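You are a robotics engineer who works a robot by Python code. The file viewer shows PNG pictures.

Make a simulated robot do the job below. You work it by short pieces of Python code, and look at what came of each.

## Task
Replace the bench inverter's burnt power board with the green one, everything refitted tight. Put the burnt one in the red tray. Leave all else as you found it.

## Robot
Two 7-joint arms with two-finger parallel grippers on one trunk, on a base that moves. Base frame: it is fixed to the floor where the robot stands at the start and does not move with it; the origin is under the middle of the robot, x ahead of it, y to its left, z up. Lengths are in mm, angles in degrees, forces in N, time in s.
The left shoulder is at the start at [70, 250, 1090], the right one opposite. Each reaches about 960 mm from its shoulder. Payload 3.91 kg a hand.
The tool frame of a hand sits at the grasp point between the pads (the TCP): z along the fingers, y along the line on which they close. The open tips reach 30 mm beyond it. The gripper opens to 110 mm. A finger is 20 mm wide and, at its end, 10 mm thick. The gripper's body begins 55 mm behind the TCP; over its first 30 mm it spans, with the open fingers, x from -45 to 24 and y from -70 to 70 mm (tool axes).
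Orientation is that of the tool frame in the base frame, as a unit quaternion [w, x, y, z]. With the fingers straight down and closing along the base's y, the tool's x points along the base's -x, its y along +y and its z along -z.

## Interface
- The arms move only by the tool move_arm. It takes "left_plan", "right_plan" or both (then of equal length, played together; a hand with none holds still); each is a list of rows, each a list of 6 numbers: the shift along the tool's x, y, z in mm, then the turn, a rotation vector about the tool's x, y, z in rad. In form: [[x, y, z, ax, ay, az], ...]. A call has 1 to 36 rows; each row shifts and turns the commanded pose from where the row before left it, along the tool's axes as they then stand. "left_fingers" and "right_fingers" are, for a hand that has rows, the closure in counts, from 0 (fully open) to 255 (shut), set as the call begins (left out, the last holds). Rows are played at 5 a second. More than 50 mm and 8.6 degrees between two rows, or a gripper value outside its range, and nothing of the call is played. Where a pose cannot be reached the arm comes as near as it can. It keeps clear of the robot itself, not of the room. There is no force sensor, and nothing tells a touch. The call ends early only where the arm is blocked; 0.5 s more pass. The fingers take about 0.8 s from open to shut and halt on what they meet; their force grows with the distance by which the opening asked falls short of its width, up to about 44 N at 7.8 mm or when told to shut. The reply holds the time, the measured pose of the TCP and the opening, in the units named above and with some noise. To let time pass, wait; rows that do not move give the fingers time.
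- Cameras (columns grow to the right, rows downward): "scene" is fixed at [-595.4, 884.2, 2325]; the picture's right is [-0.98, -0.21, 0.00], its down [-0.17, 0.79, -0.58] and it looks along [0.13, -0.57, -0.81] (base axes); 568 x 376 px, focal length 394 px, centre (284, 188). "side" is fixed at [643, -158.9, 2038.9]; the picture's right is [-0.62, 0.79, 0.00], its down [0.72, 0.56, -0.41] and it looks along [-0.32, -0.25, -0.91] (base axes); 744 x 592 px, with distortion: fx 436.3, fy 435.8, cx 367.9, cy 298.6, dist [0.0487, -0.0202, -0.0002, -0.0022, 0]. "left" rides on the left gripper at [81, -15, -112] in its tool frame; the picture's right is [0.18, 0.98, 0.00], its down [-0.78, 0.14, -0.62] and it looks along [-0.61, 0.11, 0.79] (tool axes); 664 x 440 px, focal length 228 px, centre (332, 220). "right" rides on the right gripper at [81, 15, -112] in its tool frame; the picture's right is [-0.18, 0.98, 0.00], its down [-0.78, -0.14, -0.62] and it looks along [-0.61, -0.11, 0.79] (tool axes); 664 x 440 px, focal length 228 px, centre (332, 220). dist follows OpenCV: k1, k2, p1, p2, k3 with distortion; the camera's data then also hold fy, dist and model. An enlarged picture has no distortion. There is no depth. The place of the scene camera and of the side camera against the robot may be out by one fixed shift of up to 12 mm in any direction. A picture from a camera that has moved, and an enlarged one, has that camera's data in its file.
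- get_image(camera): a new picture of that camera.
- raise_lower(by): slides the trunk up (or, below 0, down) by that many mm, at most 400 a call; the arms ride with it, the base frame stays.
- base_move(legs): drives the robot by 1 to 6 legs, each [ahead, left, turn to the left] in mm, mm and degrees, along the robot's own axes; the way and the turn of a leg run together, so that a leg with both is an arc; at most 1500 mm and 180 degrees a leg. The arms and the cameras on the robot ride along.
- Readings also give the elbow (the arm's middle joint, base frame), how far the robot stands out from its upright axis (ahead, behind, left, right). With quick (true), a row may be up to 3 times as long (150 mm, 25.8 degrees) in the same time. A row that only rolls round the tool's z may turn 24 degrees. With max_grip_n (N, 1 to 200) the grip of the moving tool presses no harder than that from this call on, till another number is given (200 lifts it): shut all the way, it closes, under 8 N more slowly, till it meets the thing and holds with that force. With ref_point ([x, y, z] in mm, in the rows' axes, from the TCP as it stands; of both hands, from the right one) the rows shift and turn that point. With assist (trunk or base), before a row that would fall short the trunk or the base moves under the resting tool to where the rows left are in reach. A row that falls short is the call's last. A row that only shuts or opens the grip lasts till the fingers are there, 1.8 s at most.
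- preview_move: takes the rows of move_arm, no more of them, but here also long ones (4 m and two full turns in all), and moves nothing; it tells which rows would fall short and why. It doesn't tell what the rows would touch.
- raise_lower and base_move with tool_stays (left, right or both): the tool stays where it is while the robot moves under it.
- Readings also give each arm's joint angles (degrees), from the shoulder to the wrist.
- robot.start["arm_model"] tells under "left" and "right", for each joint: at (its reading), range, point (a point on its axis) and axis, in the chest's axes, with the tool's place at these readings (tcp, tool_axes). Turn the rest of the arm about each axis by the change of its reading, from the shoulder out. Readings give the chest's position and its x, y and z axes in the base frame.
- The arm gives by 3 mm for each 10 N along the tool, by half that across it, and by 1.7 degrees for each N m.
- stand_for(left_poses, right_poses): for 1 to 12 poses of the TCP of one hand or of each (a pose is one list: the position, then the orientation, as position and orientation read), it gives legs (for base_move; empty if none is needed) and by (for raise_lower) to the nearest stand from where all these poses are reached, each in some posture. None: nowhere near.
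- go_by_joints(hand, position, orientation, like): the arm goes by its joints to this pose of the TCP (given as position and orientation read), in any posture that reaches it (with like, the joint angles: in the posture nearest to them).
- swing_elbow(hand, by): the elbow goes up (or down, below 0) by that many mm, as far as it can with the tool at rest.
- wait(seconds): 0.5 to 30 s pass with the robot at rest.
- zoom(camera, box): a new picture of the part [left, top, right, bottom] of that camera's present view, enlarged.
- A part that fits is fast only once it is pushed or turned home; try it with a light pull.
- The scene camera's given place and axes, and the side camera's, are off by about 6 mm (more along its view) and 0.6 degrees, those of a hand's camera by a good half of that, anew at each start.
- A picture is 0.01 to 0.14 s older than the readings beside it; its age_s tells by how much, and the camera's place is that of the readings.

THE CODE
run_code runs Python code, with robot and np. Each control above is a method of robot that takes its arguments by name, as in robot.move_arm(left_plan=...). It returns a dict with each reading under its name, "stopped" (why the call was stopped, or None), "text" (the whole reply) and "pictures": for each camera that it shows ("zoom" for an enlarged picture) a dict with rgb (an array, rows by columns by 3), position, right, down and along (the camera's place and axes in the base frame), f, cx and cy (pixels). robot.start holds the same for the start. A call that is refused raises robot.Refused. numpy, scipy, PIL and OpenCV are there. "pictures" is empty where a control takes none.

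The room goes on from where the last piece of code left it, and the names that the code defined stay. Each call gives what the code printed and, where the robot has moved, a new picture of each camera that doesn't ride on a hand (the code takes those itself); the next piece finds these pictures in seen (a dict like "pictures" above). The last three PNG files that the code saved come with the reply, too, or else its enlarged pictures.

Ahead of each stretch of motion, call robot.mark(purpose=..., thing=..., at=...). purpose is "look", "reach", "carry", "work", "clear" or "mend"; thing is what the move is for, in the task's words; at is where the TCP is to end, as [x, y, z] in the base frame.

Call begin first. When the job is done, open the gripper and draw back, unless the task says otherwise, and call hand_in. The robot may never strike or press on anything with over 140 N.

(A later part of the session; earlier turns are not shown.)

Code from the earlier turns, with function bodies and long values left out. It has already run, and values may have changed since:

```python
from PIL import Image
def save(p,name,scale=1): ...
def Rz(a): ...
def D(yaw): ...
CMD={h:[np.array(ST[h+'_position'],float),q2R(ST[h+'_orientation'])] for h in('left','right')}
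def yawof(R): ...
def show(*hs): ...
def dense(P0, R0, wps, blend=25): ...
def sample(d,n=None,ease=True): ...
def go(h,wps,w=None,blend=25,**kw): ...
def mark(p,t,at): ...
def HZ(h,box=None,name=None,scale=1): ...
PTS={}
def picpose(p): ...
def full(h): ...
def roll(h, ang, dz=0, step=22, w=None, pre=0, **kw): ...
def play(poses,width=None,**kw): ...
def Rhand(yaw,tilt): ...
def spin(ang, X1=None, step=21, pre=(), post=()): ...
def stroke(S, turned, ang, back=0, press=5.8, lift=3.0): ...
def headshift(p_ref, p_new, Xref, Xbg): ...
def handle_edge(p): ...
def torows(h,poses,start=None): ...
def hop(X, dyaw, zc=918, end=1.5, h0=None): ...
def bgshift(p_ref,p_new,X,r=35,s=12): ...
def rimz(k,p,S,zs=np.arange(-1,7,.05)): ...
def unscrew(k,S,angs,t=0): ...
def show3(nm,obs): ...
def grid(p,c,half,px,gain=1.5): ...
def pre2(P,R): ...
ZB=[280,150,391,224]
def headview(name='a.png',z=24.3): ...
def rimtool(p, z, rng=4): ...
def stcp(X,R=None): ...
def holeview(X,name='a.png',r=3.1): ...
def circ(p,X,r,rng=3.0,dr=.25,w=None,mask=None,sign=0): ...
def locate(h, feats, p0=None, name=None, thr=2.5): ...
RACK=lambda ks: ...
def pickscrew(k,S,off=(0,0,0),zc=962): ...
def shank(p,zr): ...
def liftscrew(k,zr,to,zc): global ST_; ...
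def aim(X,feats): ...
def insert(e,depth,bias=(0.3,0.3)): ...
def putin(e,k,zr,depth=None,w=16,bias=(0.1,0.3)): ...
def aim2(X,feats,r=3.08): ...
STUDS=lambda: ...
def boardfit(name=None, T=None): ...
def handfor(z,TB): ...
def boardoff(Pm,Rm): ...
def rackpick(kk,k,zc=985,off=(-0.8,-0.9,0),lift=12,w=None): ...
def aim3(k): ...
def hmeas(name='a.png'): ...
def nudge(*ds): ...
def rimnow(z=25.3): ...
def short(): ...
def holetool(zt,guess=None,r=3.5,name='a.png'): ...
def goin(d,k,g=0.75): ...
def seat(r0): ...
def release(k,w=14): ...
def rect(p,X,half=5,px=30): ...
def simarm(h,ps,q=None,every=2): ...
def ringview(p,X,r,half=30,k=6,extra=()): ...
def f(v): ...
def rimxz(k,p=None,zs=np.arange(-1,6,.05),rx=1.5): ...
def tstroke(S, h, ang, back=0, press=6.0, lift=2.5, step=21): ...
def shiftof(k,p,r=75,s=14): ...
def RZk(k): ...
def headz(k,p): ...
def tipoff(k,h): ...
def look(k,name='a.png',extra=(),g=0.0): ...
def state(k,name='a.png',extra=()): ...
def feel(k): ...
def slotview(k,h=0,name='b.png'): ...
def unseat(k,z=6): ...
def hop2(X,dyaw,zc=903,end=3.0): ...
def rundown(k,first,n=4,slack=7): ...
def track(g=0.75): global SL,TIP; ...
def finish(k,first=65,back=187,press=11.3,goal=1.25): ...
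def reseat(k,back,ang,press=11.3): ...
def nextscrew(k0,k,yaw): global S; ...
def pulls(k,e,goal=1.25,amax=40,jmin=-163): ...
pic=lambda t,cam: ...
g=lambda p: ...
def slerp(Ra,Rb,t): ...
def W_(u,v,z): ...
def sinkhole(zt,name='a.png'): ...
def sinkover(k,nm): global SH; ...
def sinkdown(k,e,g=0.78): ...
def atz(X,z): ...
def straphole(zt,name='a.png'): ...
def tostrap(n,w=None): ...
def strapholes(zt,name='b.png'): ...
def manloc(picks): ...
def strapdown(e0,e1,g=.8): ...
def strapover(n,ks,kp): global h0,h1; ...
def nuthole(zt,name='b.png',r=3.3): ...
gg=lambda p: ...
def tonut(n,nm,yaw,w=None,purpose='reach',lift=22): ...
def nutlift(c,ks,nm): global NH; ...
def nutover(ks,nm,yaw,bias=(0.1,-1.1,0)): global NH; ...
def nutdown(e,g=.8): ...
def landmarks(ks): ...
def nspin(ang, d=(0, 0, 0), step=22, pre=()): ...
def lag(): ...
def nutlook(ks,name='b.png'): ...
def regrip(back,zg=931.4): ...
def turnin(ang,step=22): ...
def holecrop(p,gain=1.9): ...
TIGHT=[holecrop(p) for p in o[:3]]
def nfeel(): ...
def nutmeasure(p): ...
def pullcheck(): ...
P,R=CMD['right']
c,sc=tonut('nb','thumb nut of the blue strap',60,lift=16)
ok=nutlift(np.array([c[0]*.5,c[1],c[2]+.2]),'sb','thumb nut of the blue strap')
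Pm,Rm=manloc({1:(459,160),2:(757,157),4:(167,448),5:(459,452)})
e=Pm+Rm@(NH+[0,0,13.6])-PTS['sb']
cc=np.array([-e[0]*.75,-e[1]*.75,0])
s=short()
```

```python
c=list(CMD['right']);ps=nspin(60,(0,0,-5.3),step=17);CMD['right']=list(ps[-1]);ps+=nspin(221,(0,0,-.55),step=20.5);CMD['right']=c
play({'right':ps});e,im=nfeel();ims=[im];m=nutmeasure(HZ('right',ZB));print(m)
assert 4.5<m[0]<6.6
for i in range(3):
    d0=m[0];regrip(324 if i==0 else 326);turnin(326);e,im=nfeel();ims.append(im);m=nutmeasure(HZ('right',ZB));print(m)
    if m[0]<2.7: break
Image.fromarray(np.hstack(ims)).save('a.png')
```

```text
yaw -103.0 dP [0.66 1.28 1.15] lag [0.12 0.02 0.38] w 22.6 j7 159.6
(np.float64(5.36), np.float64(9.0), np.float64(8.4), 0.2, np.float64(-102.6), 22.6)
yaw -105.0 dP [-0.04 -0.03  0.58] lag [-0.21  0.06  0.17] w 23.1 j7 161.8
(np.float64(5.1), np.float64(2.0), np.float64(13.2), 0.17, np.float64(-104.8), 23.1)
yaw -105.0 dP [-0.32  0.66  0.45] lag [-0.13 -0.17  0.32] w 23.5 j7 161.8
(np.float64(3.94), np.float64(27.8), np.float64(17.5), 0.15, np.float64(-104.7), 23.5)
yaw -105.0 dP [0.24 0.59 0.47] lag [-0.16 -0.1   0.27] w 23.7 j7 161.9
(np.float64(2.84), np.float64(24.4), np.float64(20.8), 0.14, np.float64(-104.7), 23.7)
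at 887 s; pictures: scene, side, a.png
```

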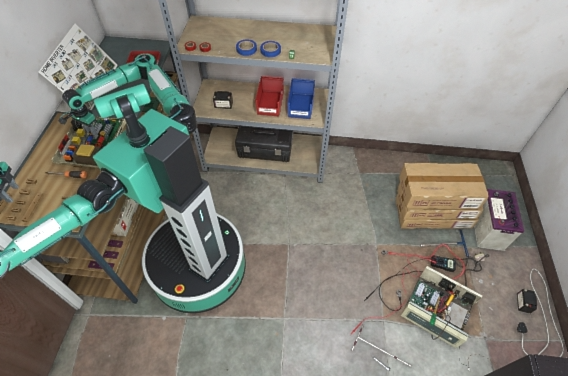

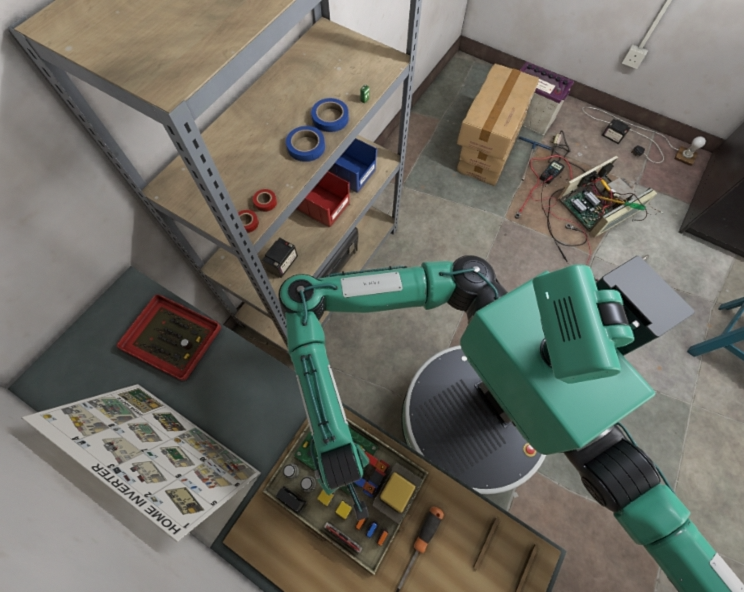

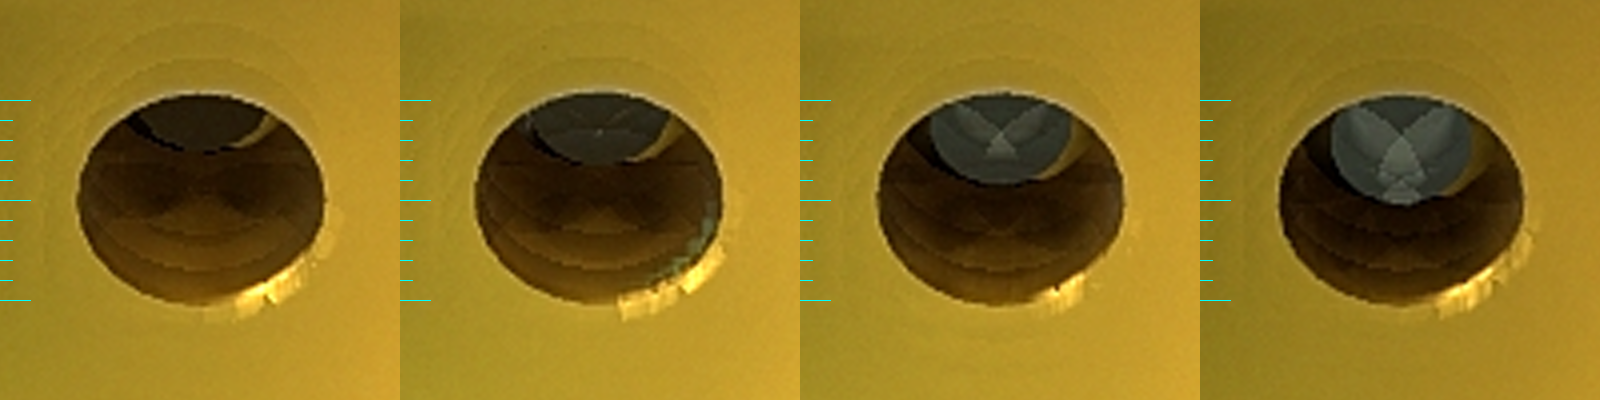

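```python
regrip(320.8,931.0);turnin(140);e,im=nfeel();m=nutmeasure(HZ('right',ZB));print(m);ph0=m[1];ims=[TIGHT[2],im]
for i in range(7):
    roll('right',-20,dz=-.05,step=10);e,im=nfeel();m2=nutmeasure(HZ('right',ZB));turned=(m[2]-m2[2])%30;print(m2,'turned %.1f'%turned);m=m2
    if turned<4 or turned>26: break
Image.fromarray(np.hstack(ims+[im])).save('a.png');HZ('right',ZB,'b.png',1.3);
```

```text
yaw 75.8 dP [0.66 0.54 0.49] lag [ 0.19 -0.16  0.37] w 22.8 j7 -19.1
(np.float64(2.5), np.float64(15.2), np.float64(1.0), 0.17, np.float64(76.2), 22.8)
yaw 55.8 dP [0.25 0.47 0.42] lag [ 0.14 -0.15  0.5 ] w 22.0 j7 1.0
(np.float64(2.42), np.float64(19.9), np.float64(6.4), 0.18, np.float64(56.3), 22.0) turned 24.6
yaw 35.8 dP [ 0.72  1.16 -0.13] lag [ 0.12 -0.31  0.3 ] w 22.0 j7 21.1
(np.float64(2.38), np.float64(20.0), np.float64(16.1), 0.17, np.float64(36.1), 22.0) turned 20.3
yaw 15.8 dP [0.7  0.92 0.17] lag [-0.03 -0.3   0.46] w 22.0 j7 41.0
(np.float64(2.34), np.float64(20.0), np.float64(26.3), 0.17, np.float64(16.3), 22.0) turned 19.8
yaw -4.2 dP [0.82 0.96 0.54] lag [-0.22 -0.32  0.66] w 22.0 j7 60.8
(np.float64(2.3), np.float64(20.0), np.float64(6.4), 0.17, np.float64(-3.5), 22.0) turned 19.9
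yaw -24.2 dP [0.18 0.7  0.01] lag [-0.12 -0.11  0.6 ] w 22.0 j7 80.9
(np.float64(2.22), np.float64(20.3), np.float64(16.1), 0.16, np.float64(-23.6), 22.0) turned 20.3
yaw -44.2 dP [ 0.44  0.89 -0.34] lag [-0.11  0.01  0.85] w 22.0 j7 100.5
(np.float64(2.2), np.float64(20.4), np.float64(26.2), 0.14, np.float64(-43.3), 22.0) turned 19.9
yaw -64.2 dP [0.02 1.38 0.73] lag [-0.21  0.07  1.2 ] w 22.0 j7 120.2
(np.float64(2.18), np.float64(21.9), np.float64(5.1), 0.12, np.float64(-63.0), 22.0) turned 21.1
at 898 s; pictures: scene, side, a.png, b.png
```

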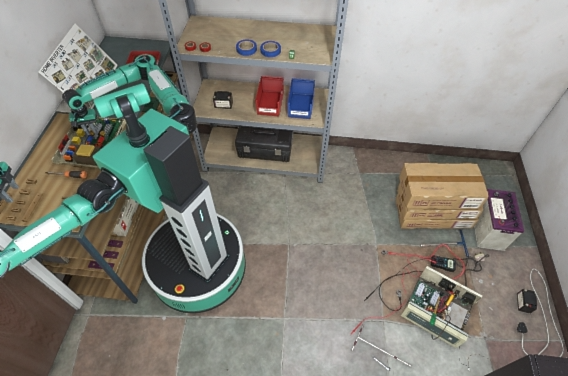

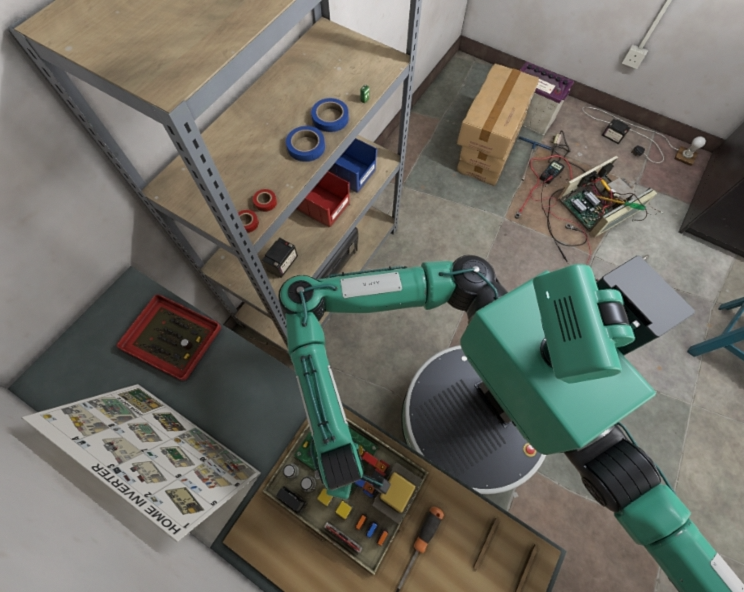

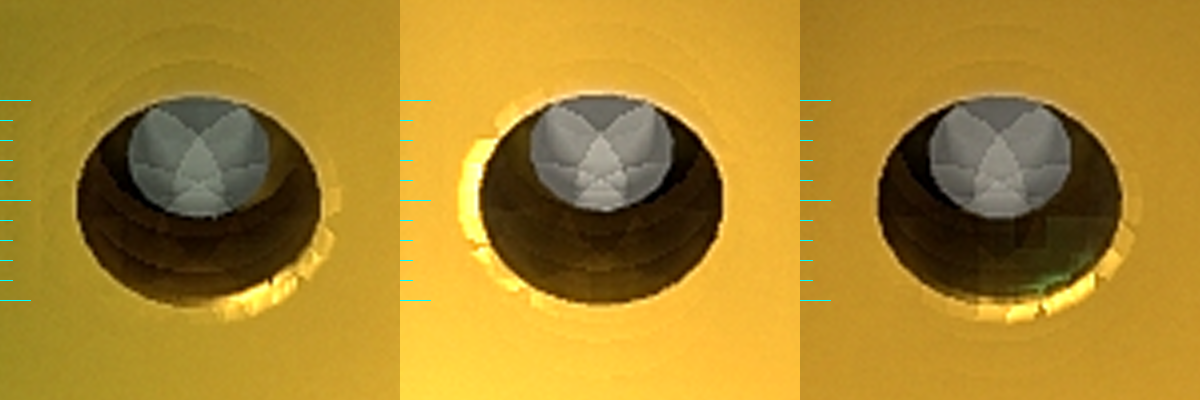

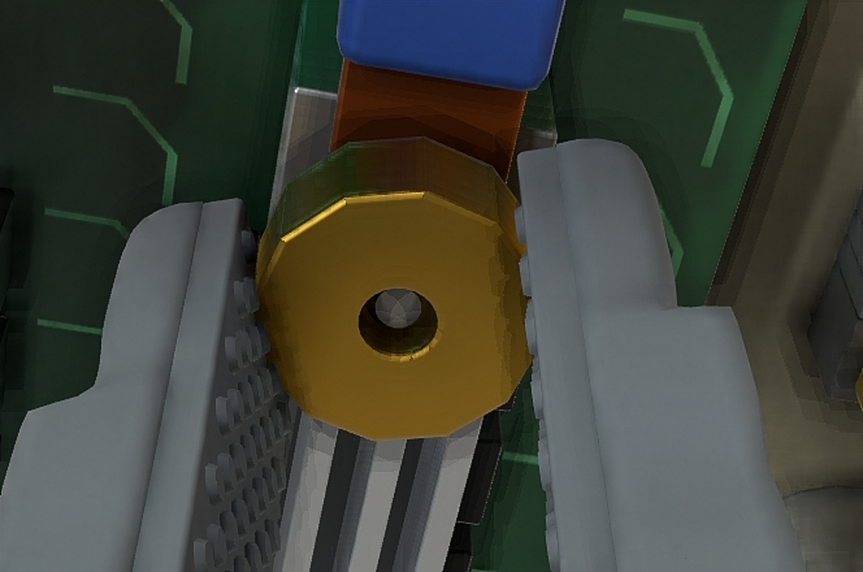

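```python
for i in range(3):
    roll('right',-13,dz=-.03,step=7);e,im=nfeel();m2=nutmeasure(HZ('right',ZB));turned=(m[2]-m2[2]+8)%30-8;print(m2,'turned %.1f'%turned);m=m2
    if turned<6 or e>1.9: break
HZ('right',ZB,'b.png',1.3);
```

```text
yaw -77.2 dP [0.07 0.98 0.28] lag [-0.13  0.13  1.31] w 22.0 j7 133.0
(np.float64(2.12), np.float64(20.8), np.float64(23.3), 0.1, np.float64(-75.9), 22.0) turned 11.8
yaw -90.2 dP [ 0.56  1.62 -0.04] lag [-0.19 -0.02  1.65] w 22.1 j7 145.6
(np.float64(2.18), np.float64(18.6), np.float64(12.8), 0.16, np.float64(-88.6), 22.1) turned 10.5
yaw -103.2 dP [0.1  1.65 1.08] lag [ 0.04 -0.08  1.19] w 23.2 j7 159.2
(np.float64(2.14), np.float64(9.6), np.float64(8.3), 0.17, np.float64(-102.0), 23.2) turned 4.5
at 900 s; pictures: scene, side, b.png
```

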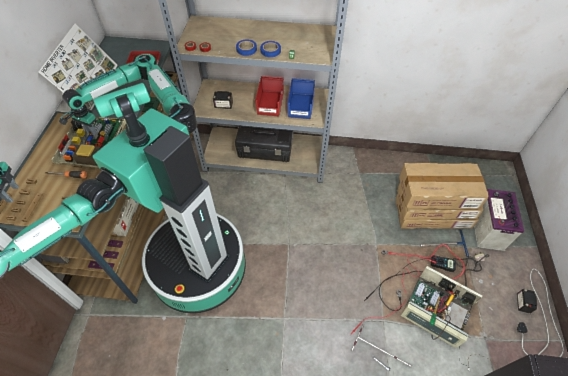

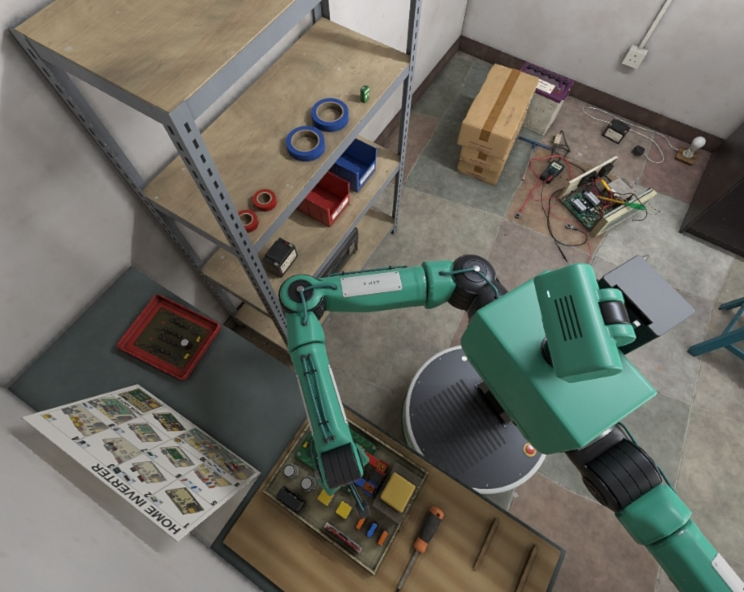

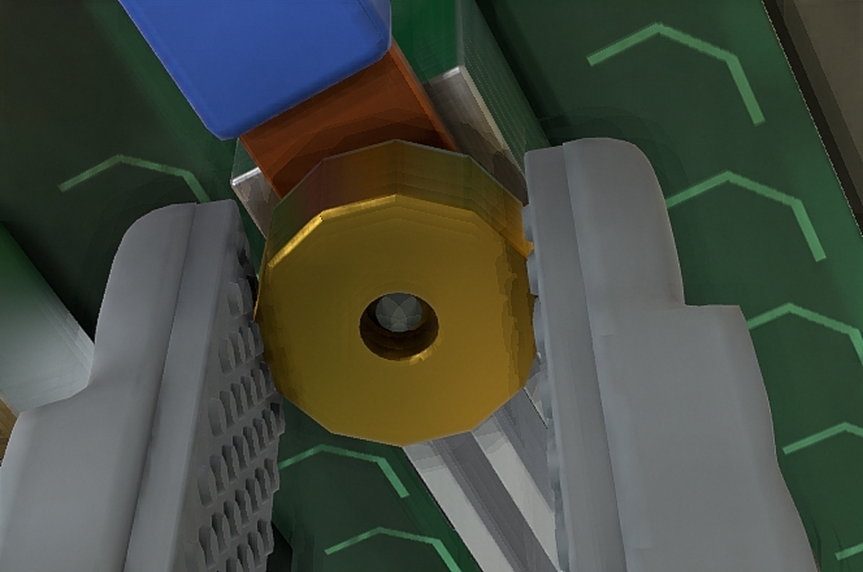

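```python
assert pullcheck()
P,R=CMD['right'];play({'right':[(P-[0,0,1.5],R)]*2},{'right':34});print(nutmeasure(HZ('right',ZB)))
tg=np.array([577.9,-247.9,930.6]);mark('reach','thumb nut of the red strap',tg);P=CMD['right'][0];y0=yawof(CMD['right'][1])
go('right',[(np.r_[P[:2],950],D(y0+30),14),(np.r_[tg[:2],950],D(y0+116),20),(tg+[0,0,8],D(43.2),12),(tg,None,6)],blend=8);show('right')
m=nutmeasure(HZ('right',ZB));print(m,nuthole(22.6))
```

```text
right t 900.8 P [ 634.6 -241.   930.2] dP [ 1.2   1.37 -2.77] dR [0.0, 0.0, 1.11] yaw -102.1 w 23.2 q [94.0, 25.5, -89.4, 102.7, 93.7, -91.3, 159.3] elb [411.9, -537.5, 1112.8]
pull: short -2.405097851028245 (np.float64(2.14), np.float64(9.2), np.float64(8.6), 0.17, np.float64(-102.2), 23.2)
(np.float64(2.16), np.float64(8.6), np.float64(8.7), 0.16, np.float64(-102.8), 34.4)
right t 906.3 P [ 578.2 -248.2  932. ] dP [ 0.3 -0.3  1.4] dR [-0.06, -0.15, 0.49] yaw 43.7 w 34.4 q [90.5, 30.6, -85.5, 113.3, 92.1, -94.2, 19.0] elb [389.9, -567.6, 1093.7]
(np.float64(2.26), np.float64(18.7), np.float64(24.9), 0.17, np.float64(43.7), 34.4) (array([-0.55,  0.55, 22.6 ]), 10.6)
at 906 s; pictures: scene, side, b.png
```

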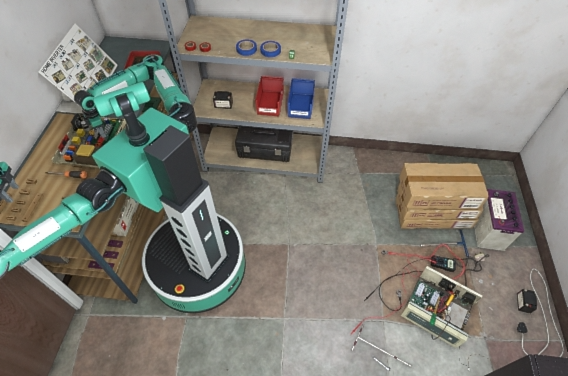

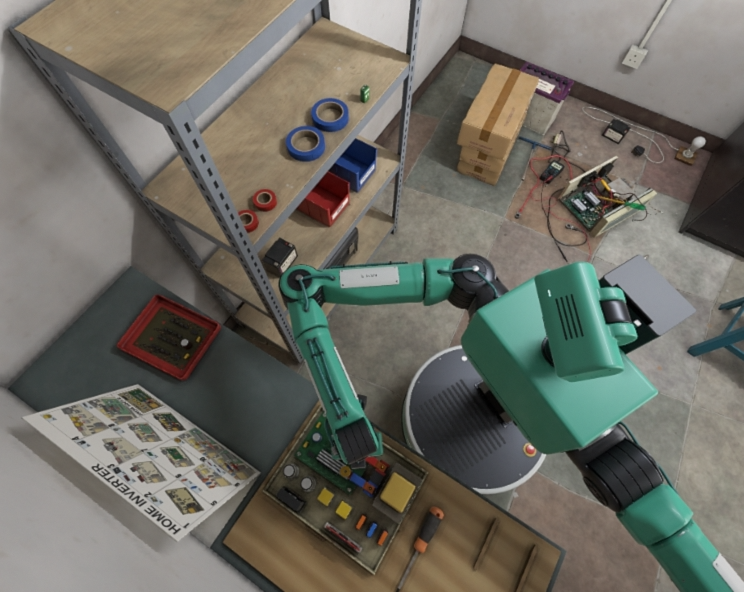

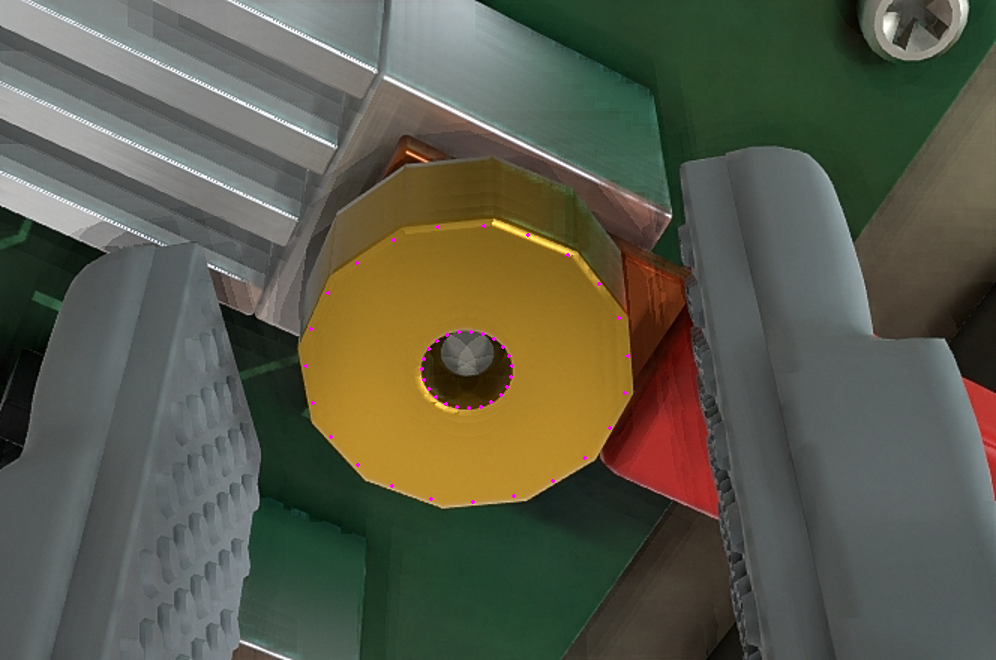

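```python
mark('work','thumb nut of the red strap',CMD['right'][0])
P,R=CMD['right'];play({'right':[(P+R@[-.3,.3,.4],R)]*2},{'right':0},max_grip_n=200);e,im=nfeel();m=nutmeasure(HZ('right',ZB));print(m)
for i in range(9):
    roll('right',-13,dz=-.03,step=7);e,im=nfeel();m2=nutmeasure(HZ('right',ZB));turned=(m[2]-m2[2]+8)%30-8;print(m2,'turned %.1f'%turned);m=m2
    if turned<6 or e>2.0: break
HZ('right',ZB,'b.png',1.3);
```

```text
yaw 43.2 dP [ 0.34 -0.03  0.87] lag [-0.07  0.09  0.47] w 23.4 j7 19.1
(np.float64(2.26), np.float64(18.7), np.float64(25.0), 0.18, np.float64(43.7), 23.4)
yaw 30.2 dP [0.04 0.21 0.57] lag [-0.24 -0.1   1.28] w 22.3 j7 31.3
(np.float64(2.26), np.float64(6.9), np.float64(24.6), 0.16, np.float64(31.5), 22.3) turned 0.4
at 908 s; pictures: scene, side, b.png
```

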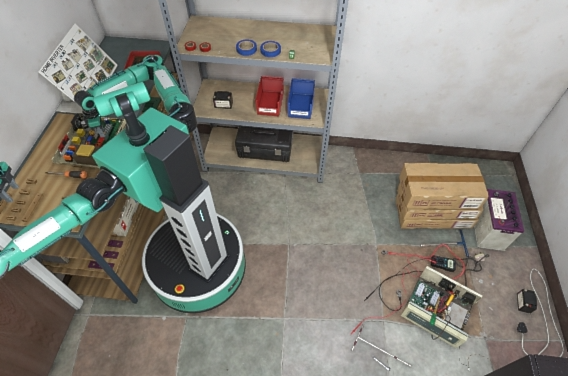

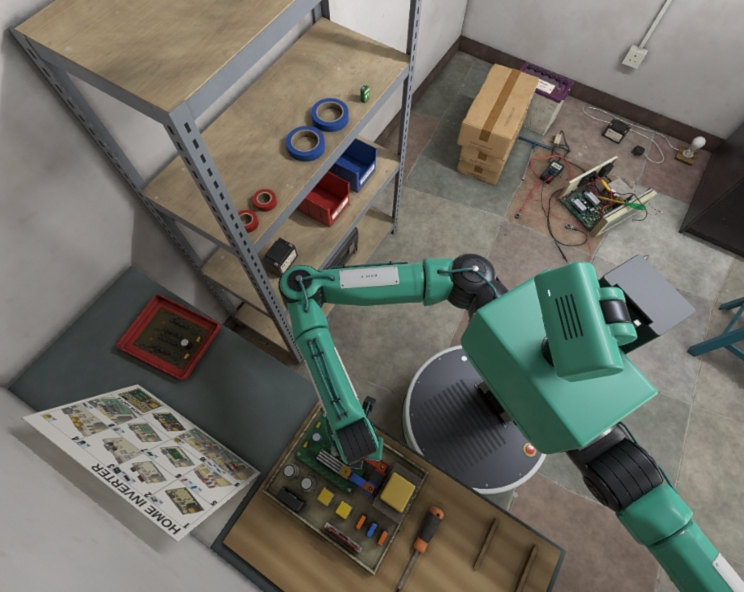

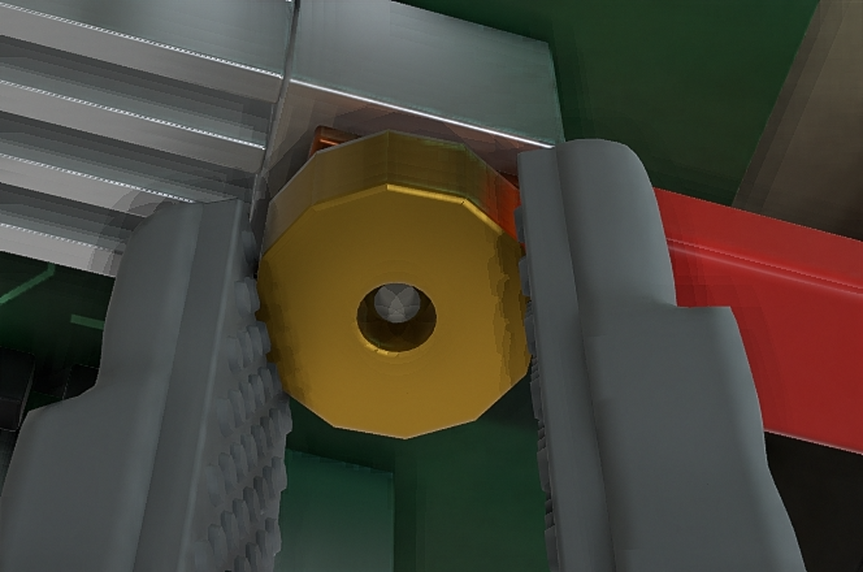

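```python
P,R=CMD['right'];end=np.array([500,-345,1075.]);mark('clear','bench inverter',end)
R1=R@Rz(-1.5);play({'right':[(P,R1)]*2},{'right':36});mfin=nutmeasure(HZ('right',ZB));print(mfin)
ps=sample(dense(*CMD['right'],[(P+[0,0,25],None,14),(P+[-10,-12,95],D(20),32),(end,Rhand(10,0),35)],15))
t=robot.preview_move(right_plan=torows('right',ps))['text'];print(t);simarm('right',ps,every=4)
play({'right':ps[:4]})
play({'right':ps[4:],'left':[tuple(CMD['left'])]},{'right':110,'left':110});show()
save(full('right'),'a.png',1.5);HZ('side',[250,380,460,548],'b.png',1.5);HZ('side',[100,270,300,429],'c.png',1.2);
```

```text
(np.float64(2.28), np.float64(7.3), np.float64(24.7), 0.17, np.float64(32.0), 35.8)
every row is in reach
0 [ 91.  31. -85. 113.  93. -95.  31.] e 0.0 elb [ 388. -564. 1097.] wr [ 578. -247. 1128.] post 207
4 [  99.   34.  -80.  113.  103. -101.   42.] e 0.0 elb [ 366. -578. 1147.] wr [ 559. -271. 1222.] post 193
8 [ 103.   47.  -76.  119.  110. -106.   45.] e 0.0 elb [ 283. -626. 1159.] wr [ 500. -345. 1265.] post 174
left t 911.4 P [ 604.8  267.6 1119. ] dP [-5.2 -2.4 -1. ] dR [-0.01, 0.11, 0.74] yaw -164.3 w 110.0 q [170.4, 83.8, -133.1, 126.0, 119.0, -115.0, -98.3] elb [448.7, 564.4, 1142.9]
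right t 911.4 P [ 500.7 -344.4 1076.1] dP [0.7 0.6 1.1] dR [-0.11, -0.01, 0.55] yaw 10.6 w 109.8 q [105.5, 47.4, -78.9, 119.4, 110.6, -104.0, 44.8] elb [277.1, -624.8, 1170.2]
at 911 s; pictures: scene, side, a.png, b.png, c.png
```

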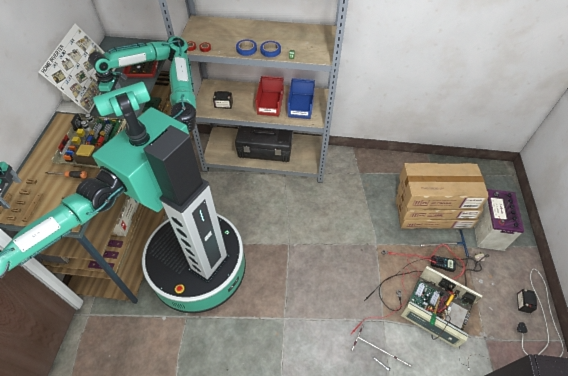

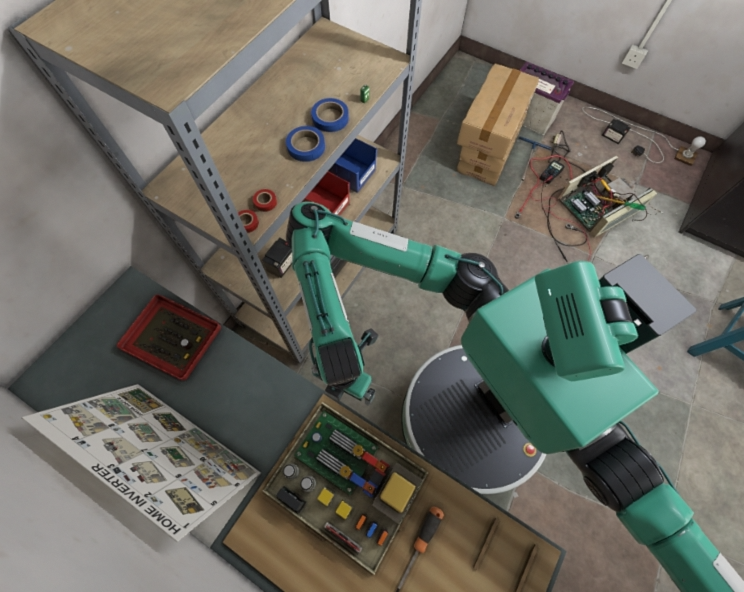

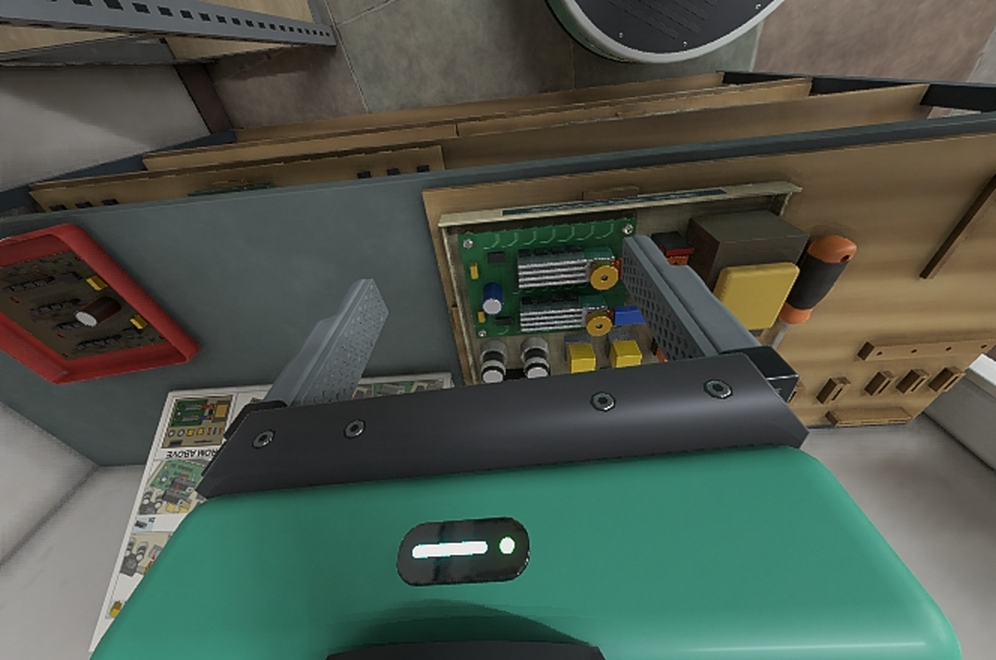

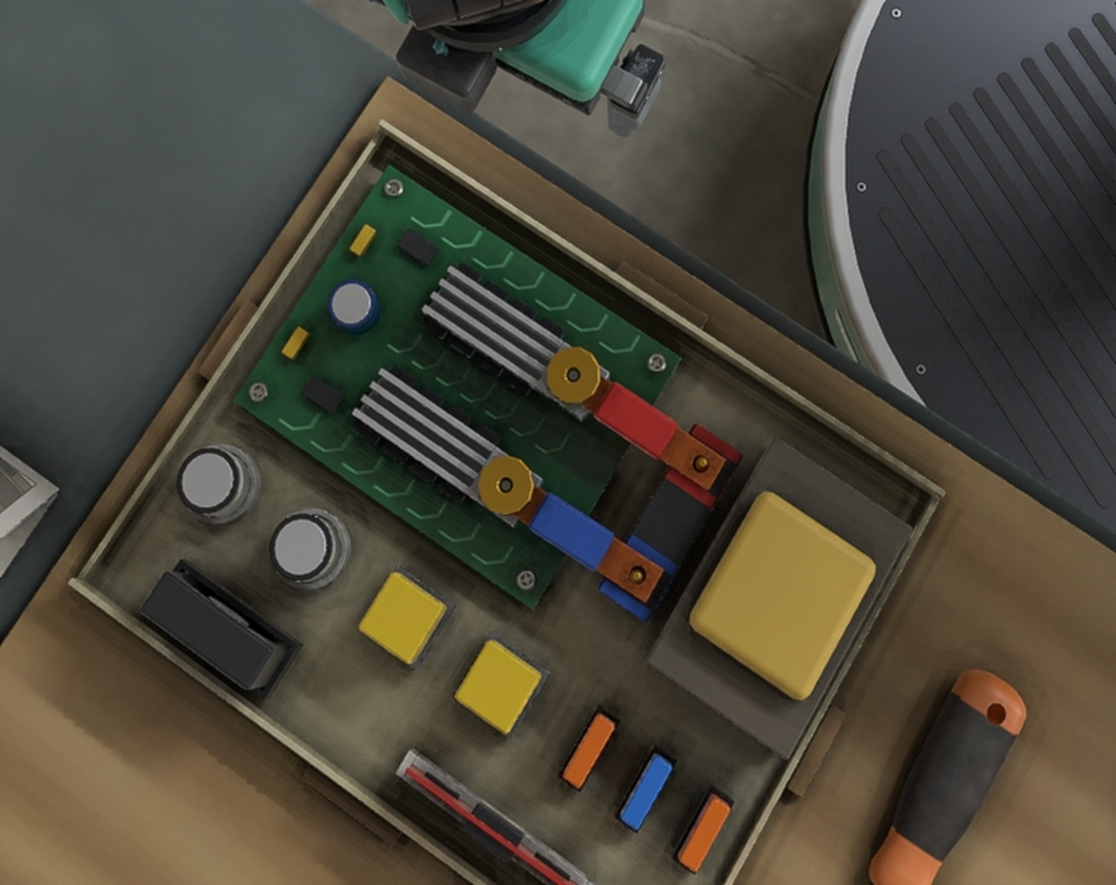

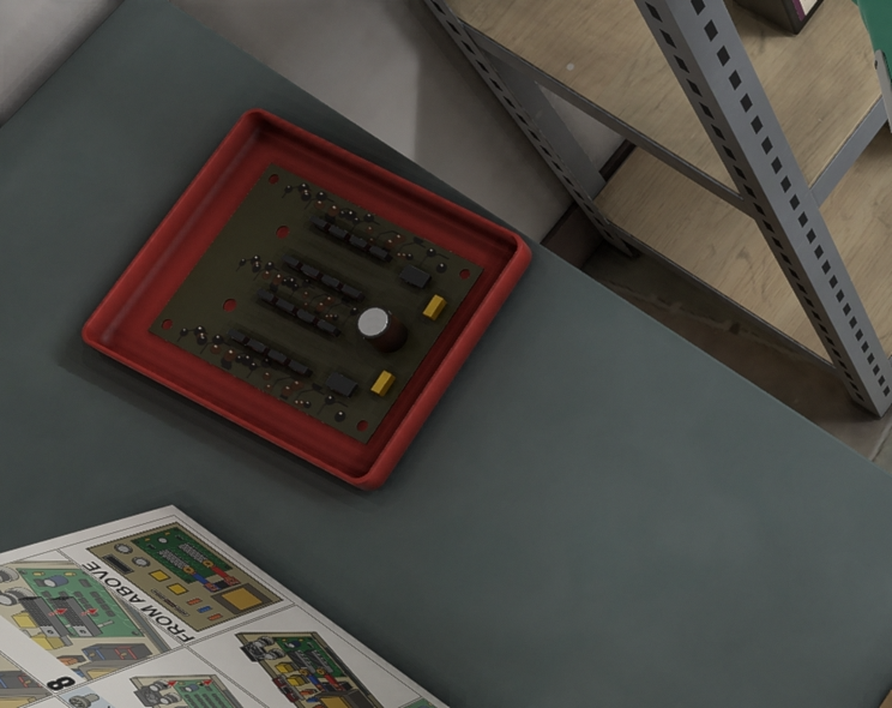

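```python
s0=robot.start['pictures']
a=np.hstack([s0['side']['rgb'],HZ('side')['rgb']]);b=np.hstack([s0['scene']['rgb'],HZ('scene')['rgb']])
Image.fromarray(a).save('a.png');Image.fromarray(b).resize((1488,493),Image.LANCZOS).save('b.png')
```

```text
at 911 s; pictures: a.png, b.png
```

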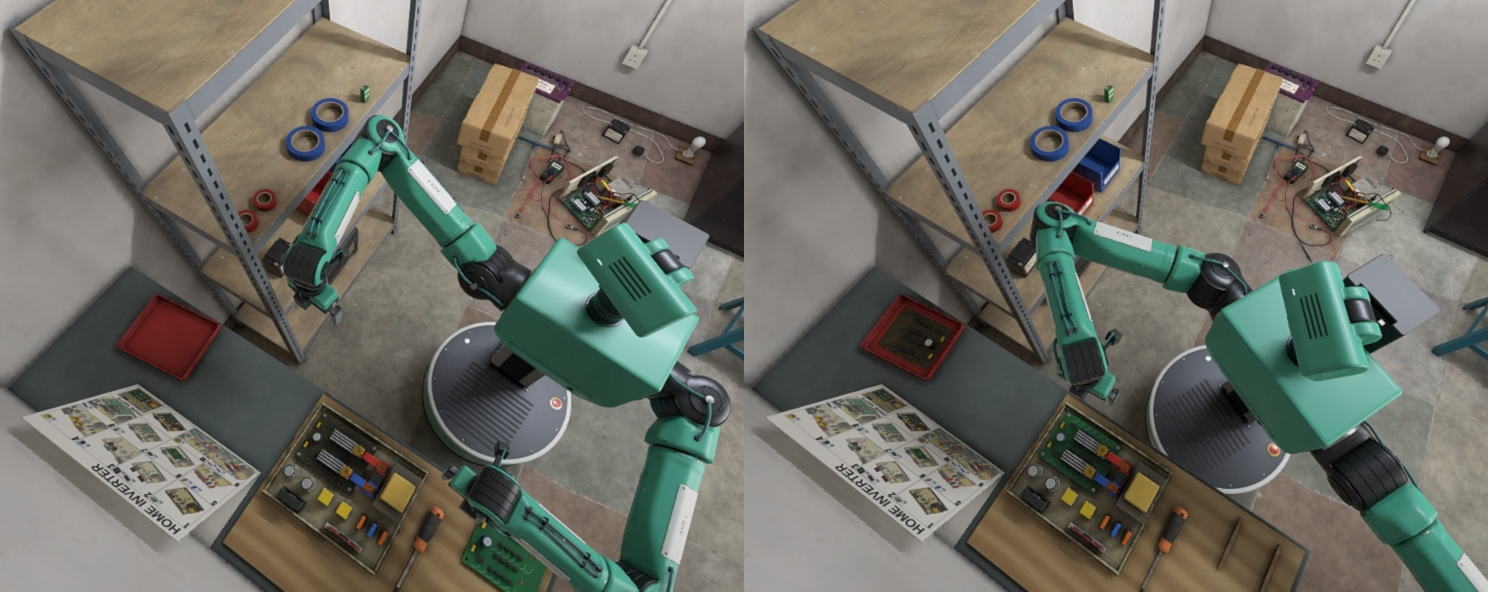

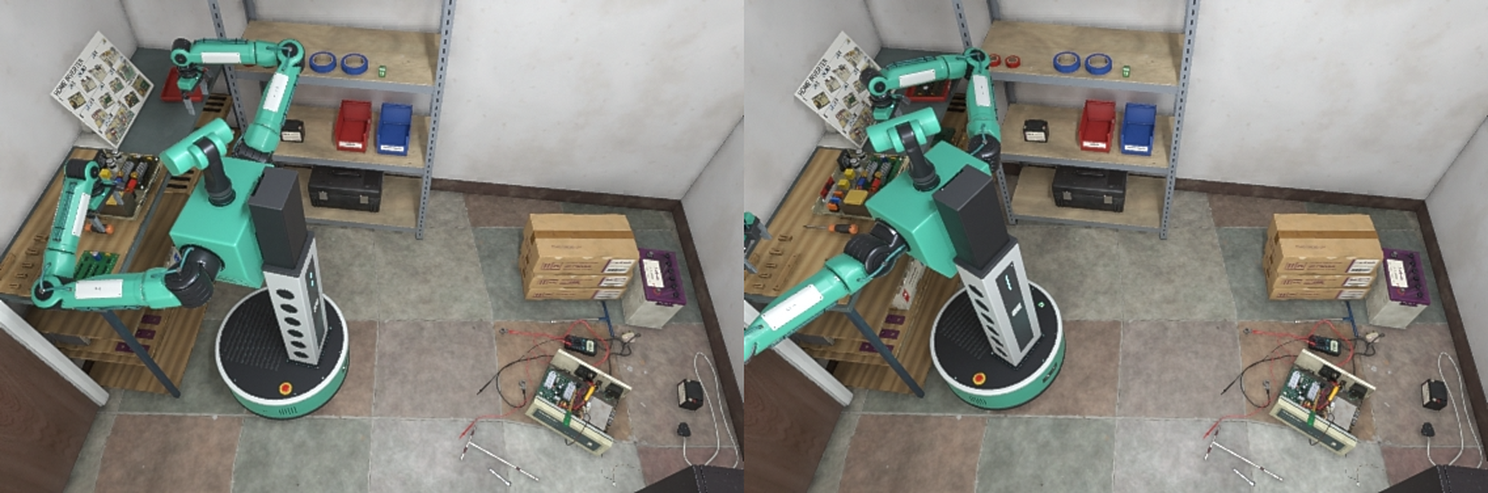

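Request:
hand_in()

```text
Handed in.
```

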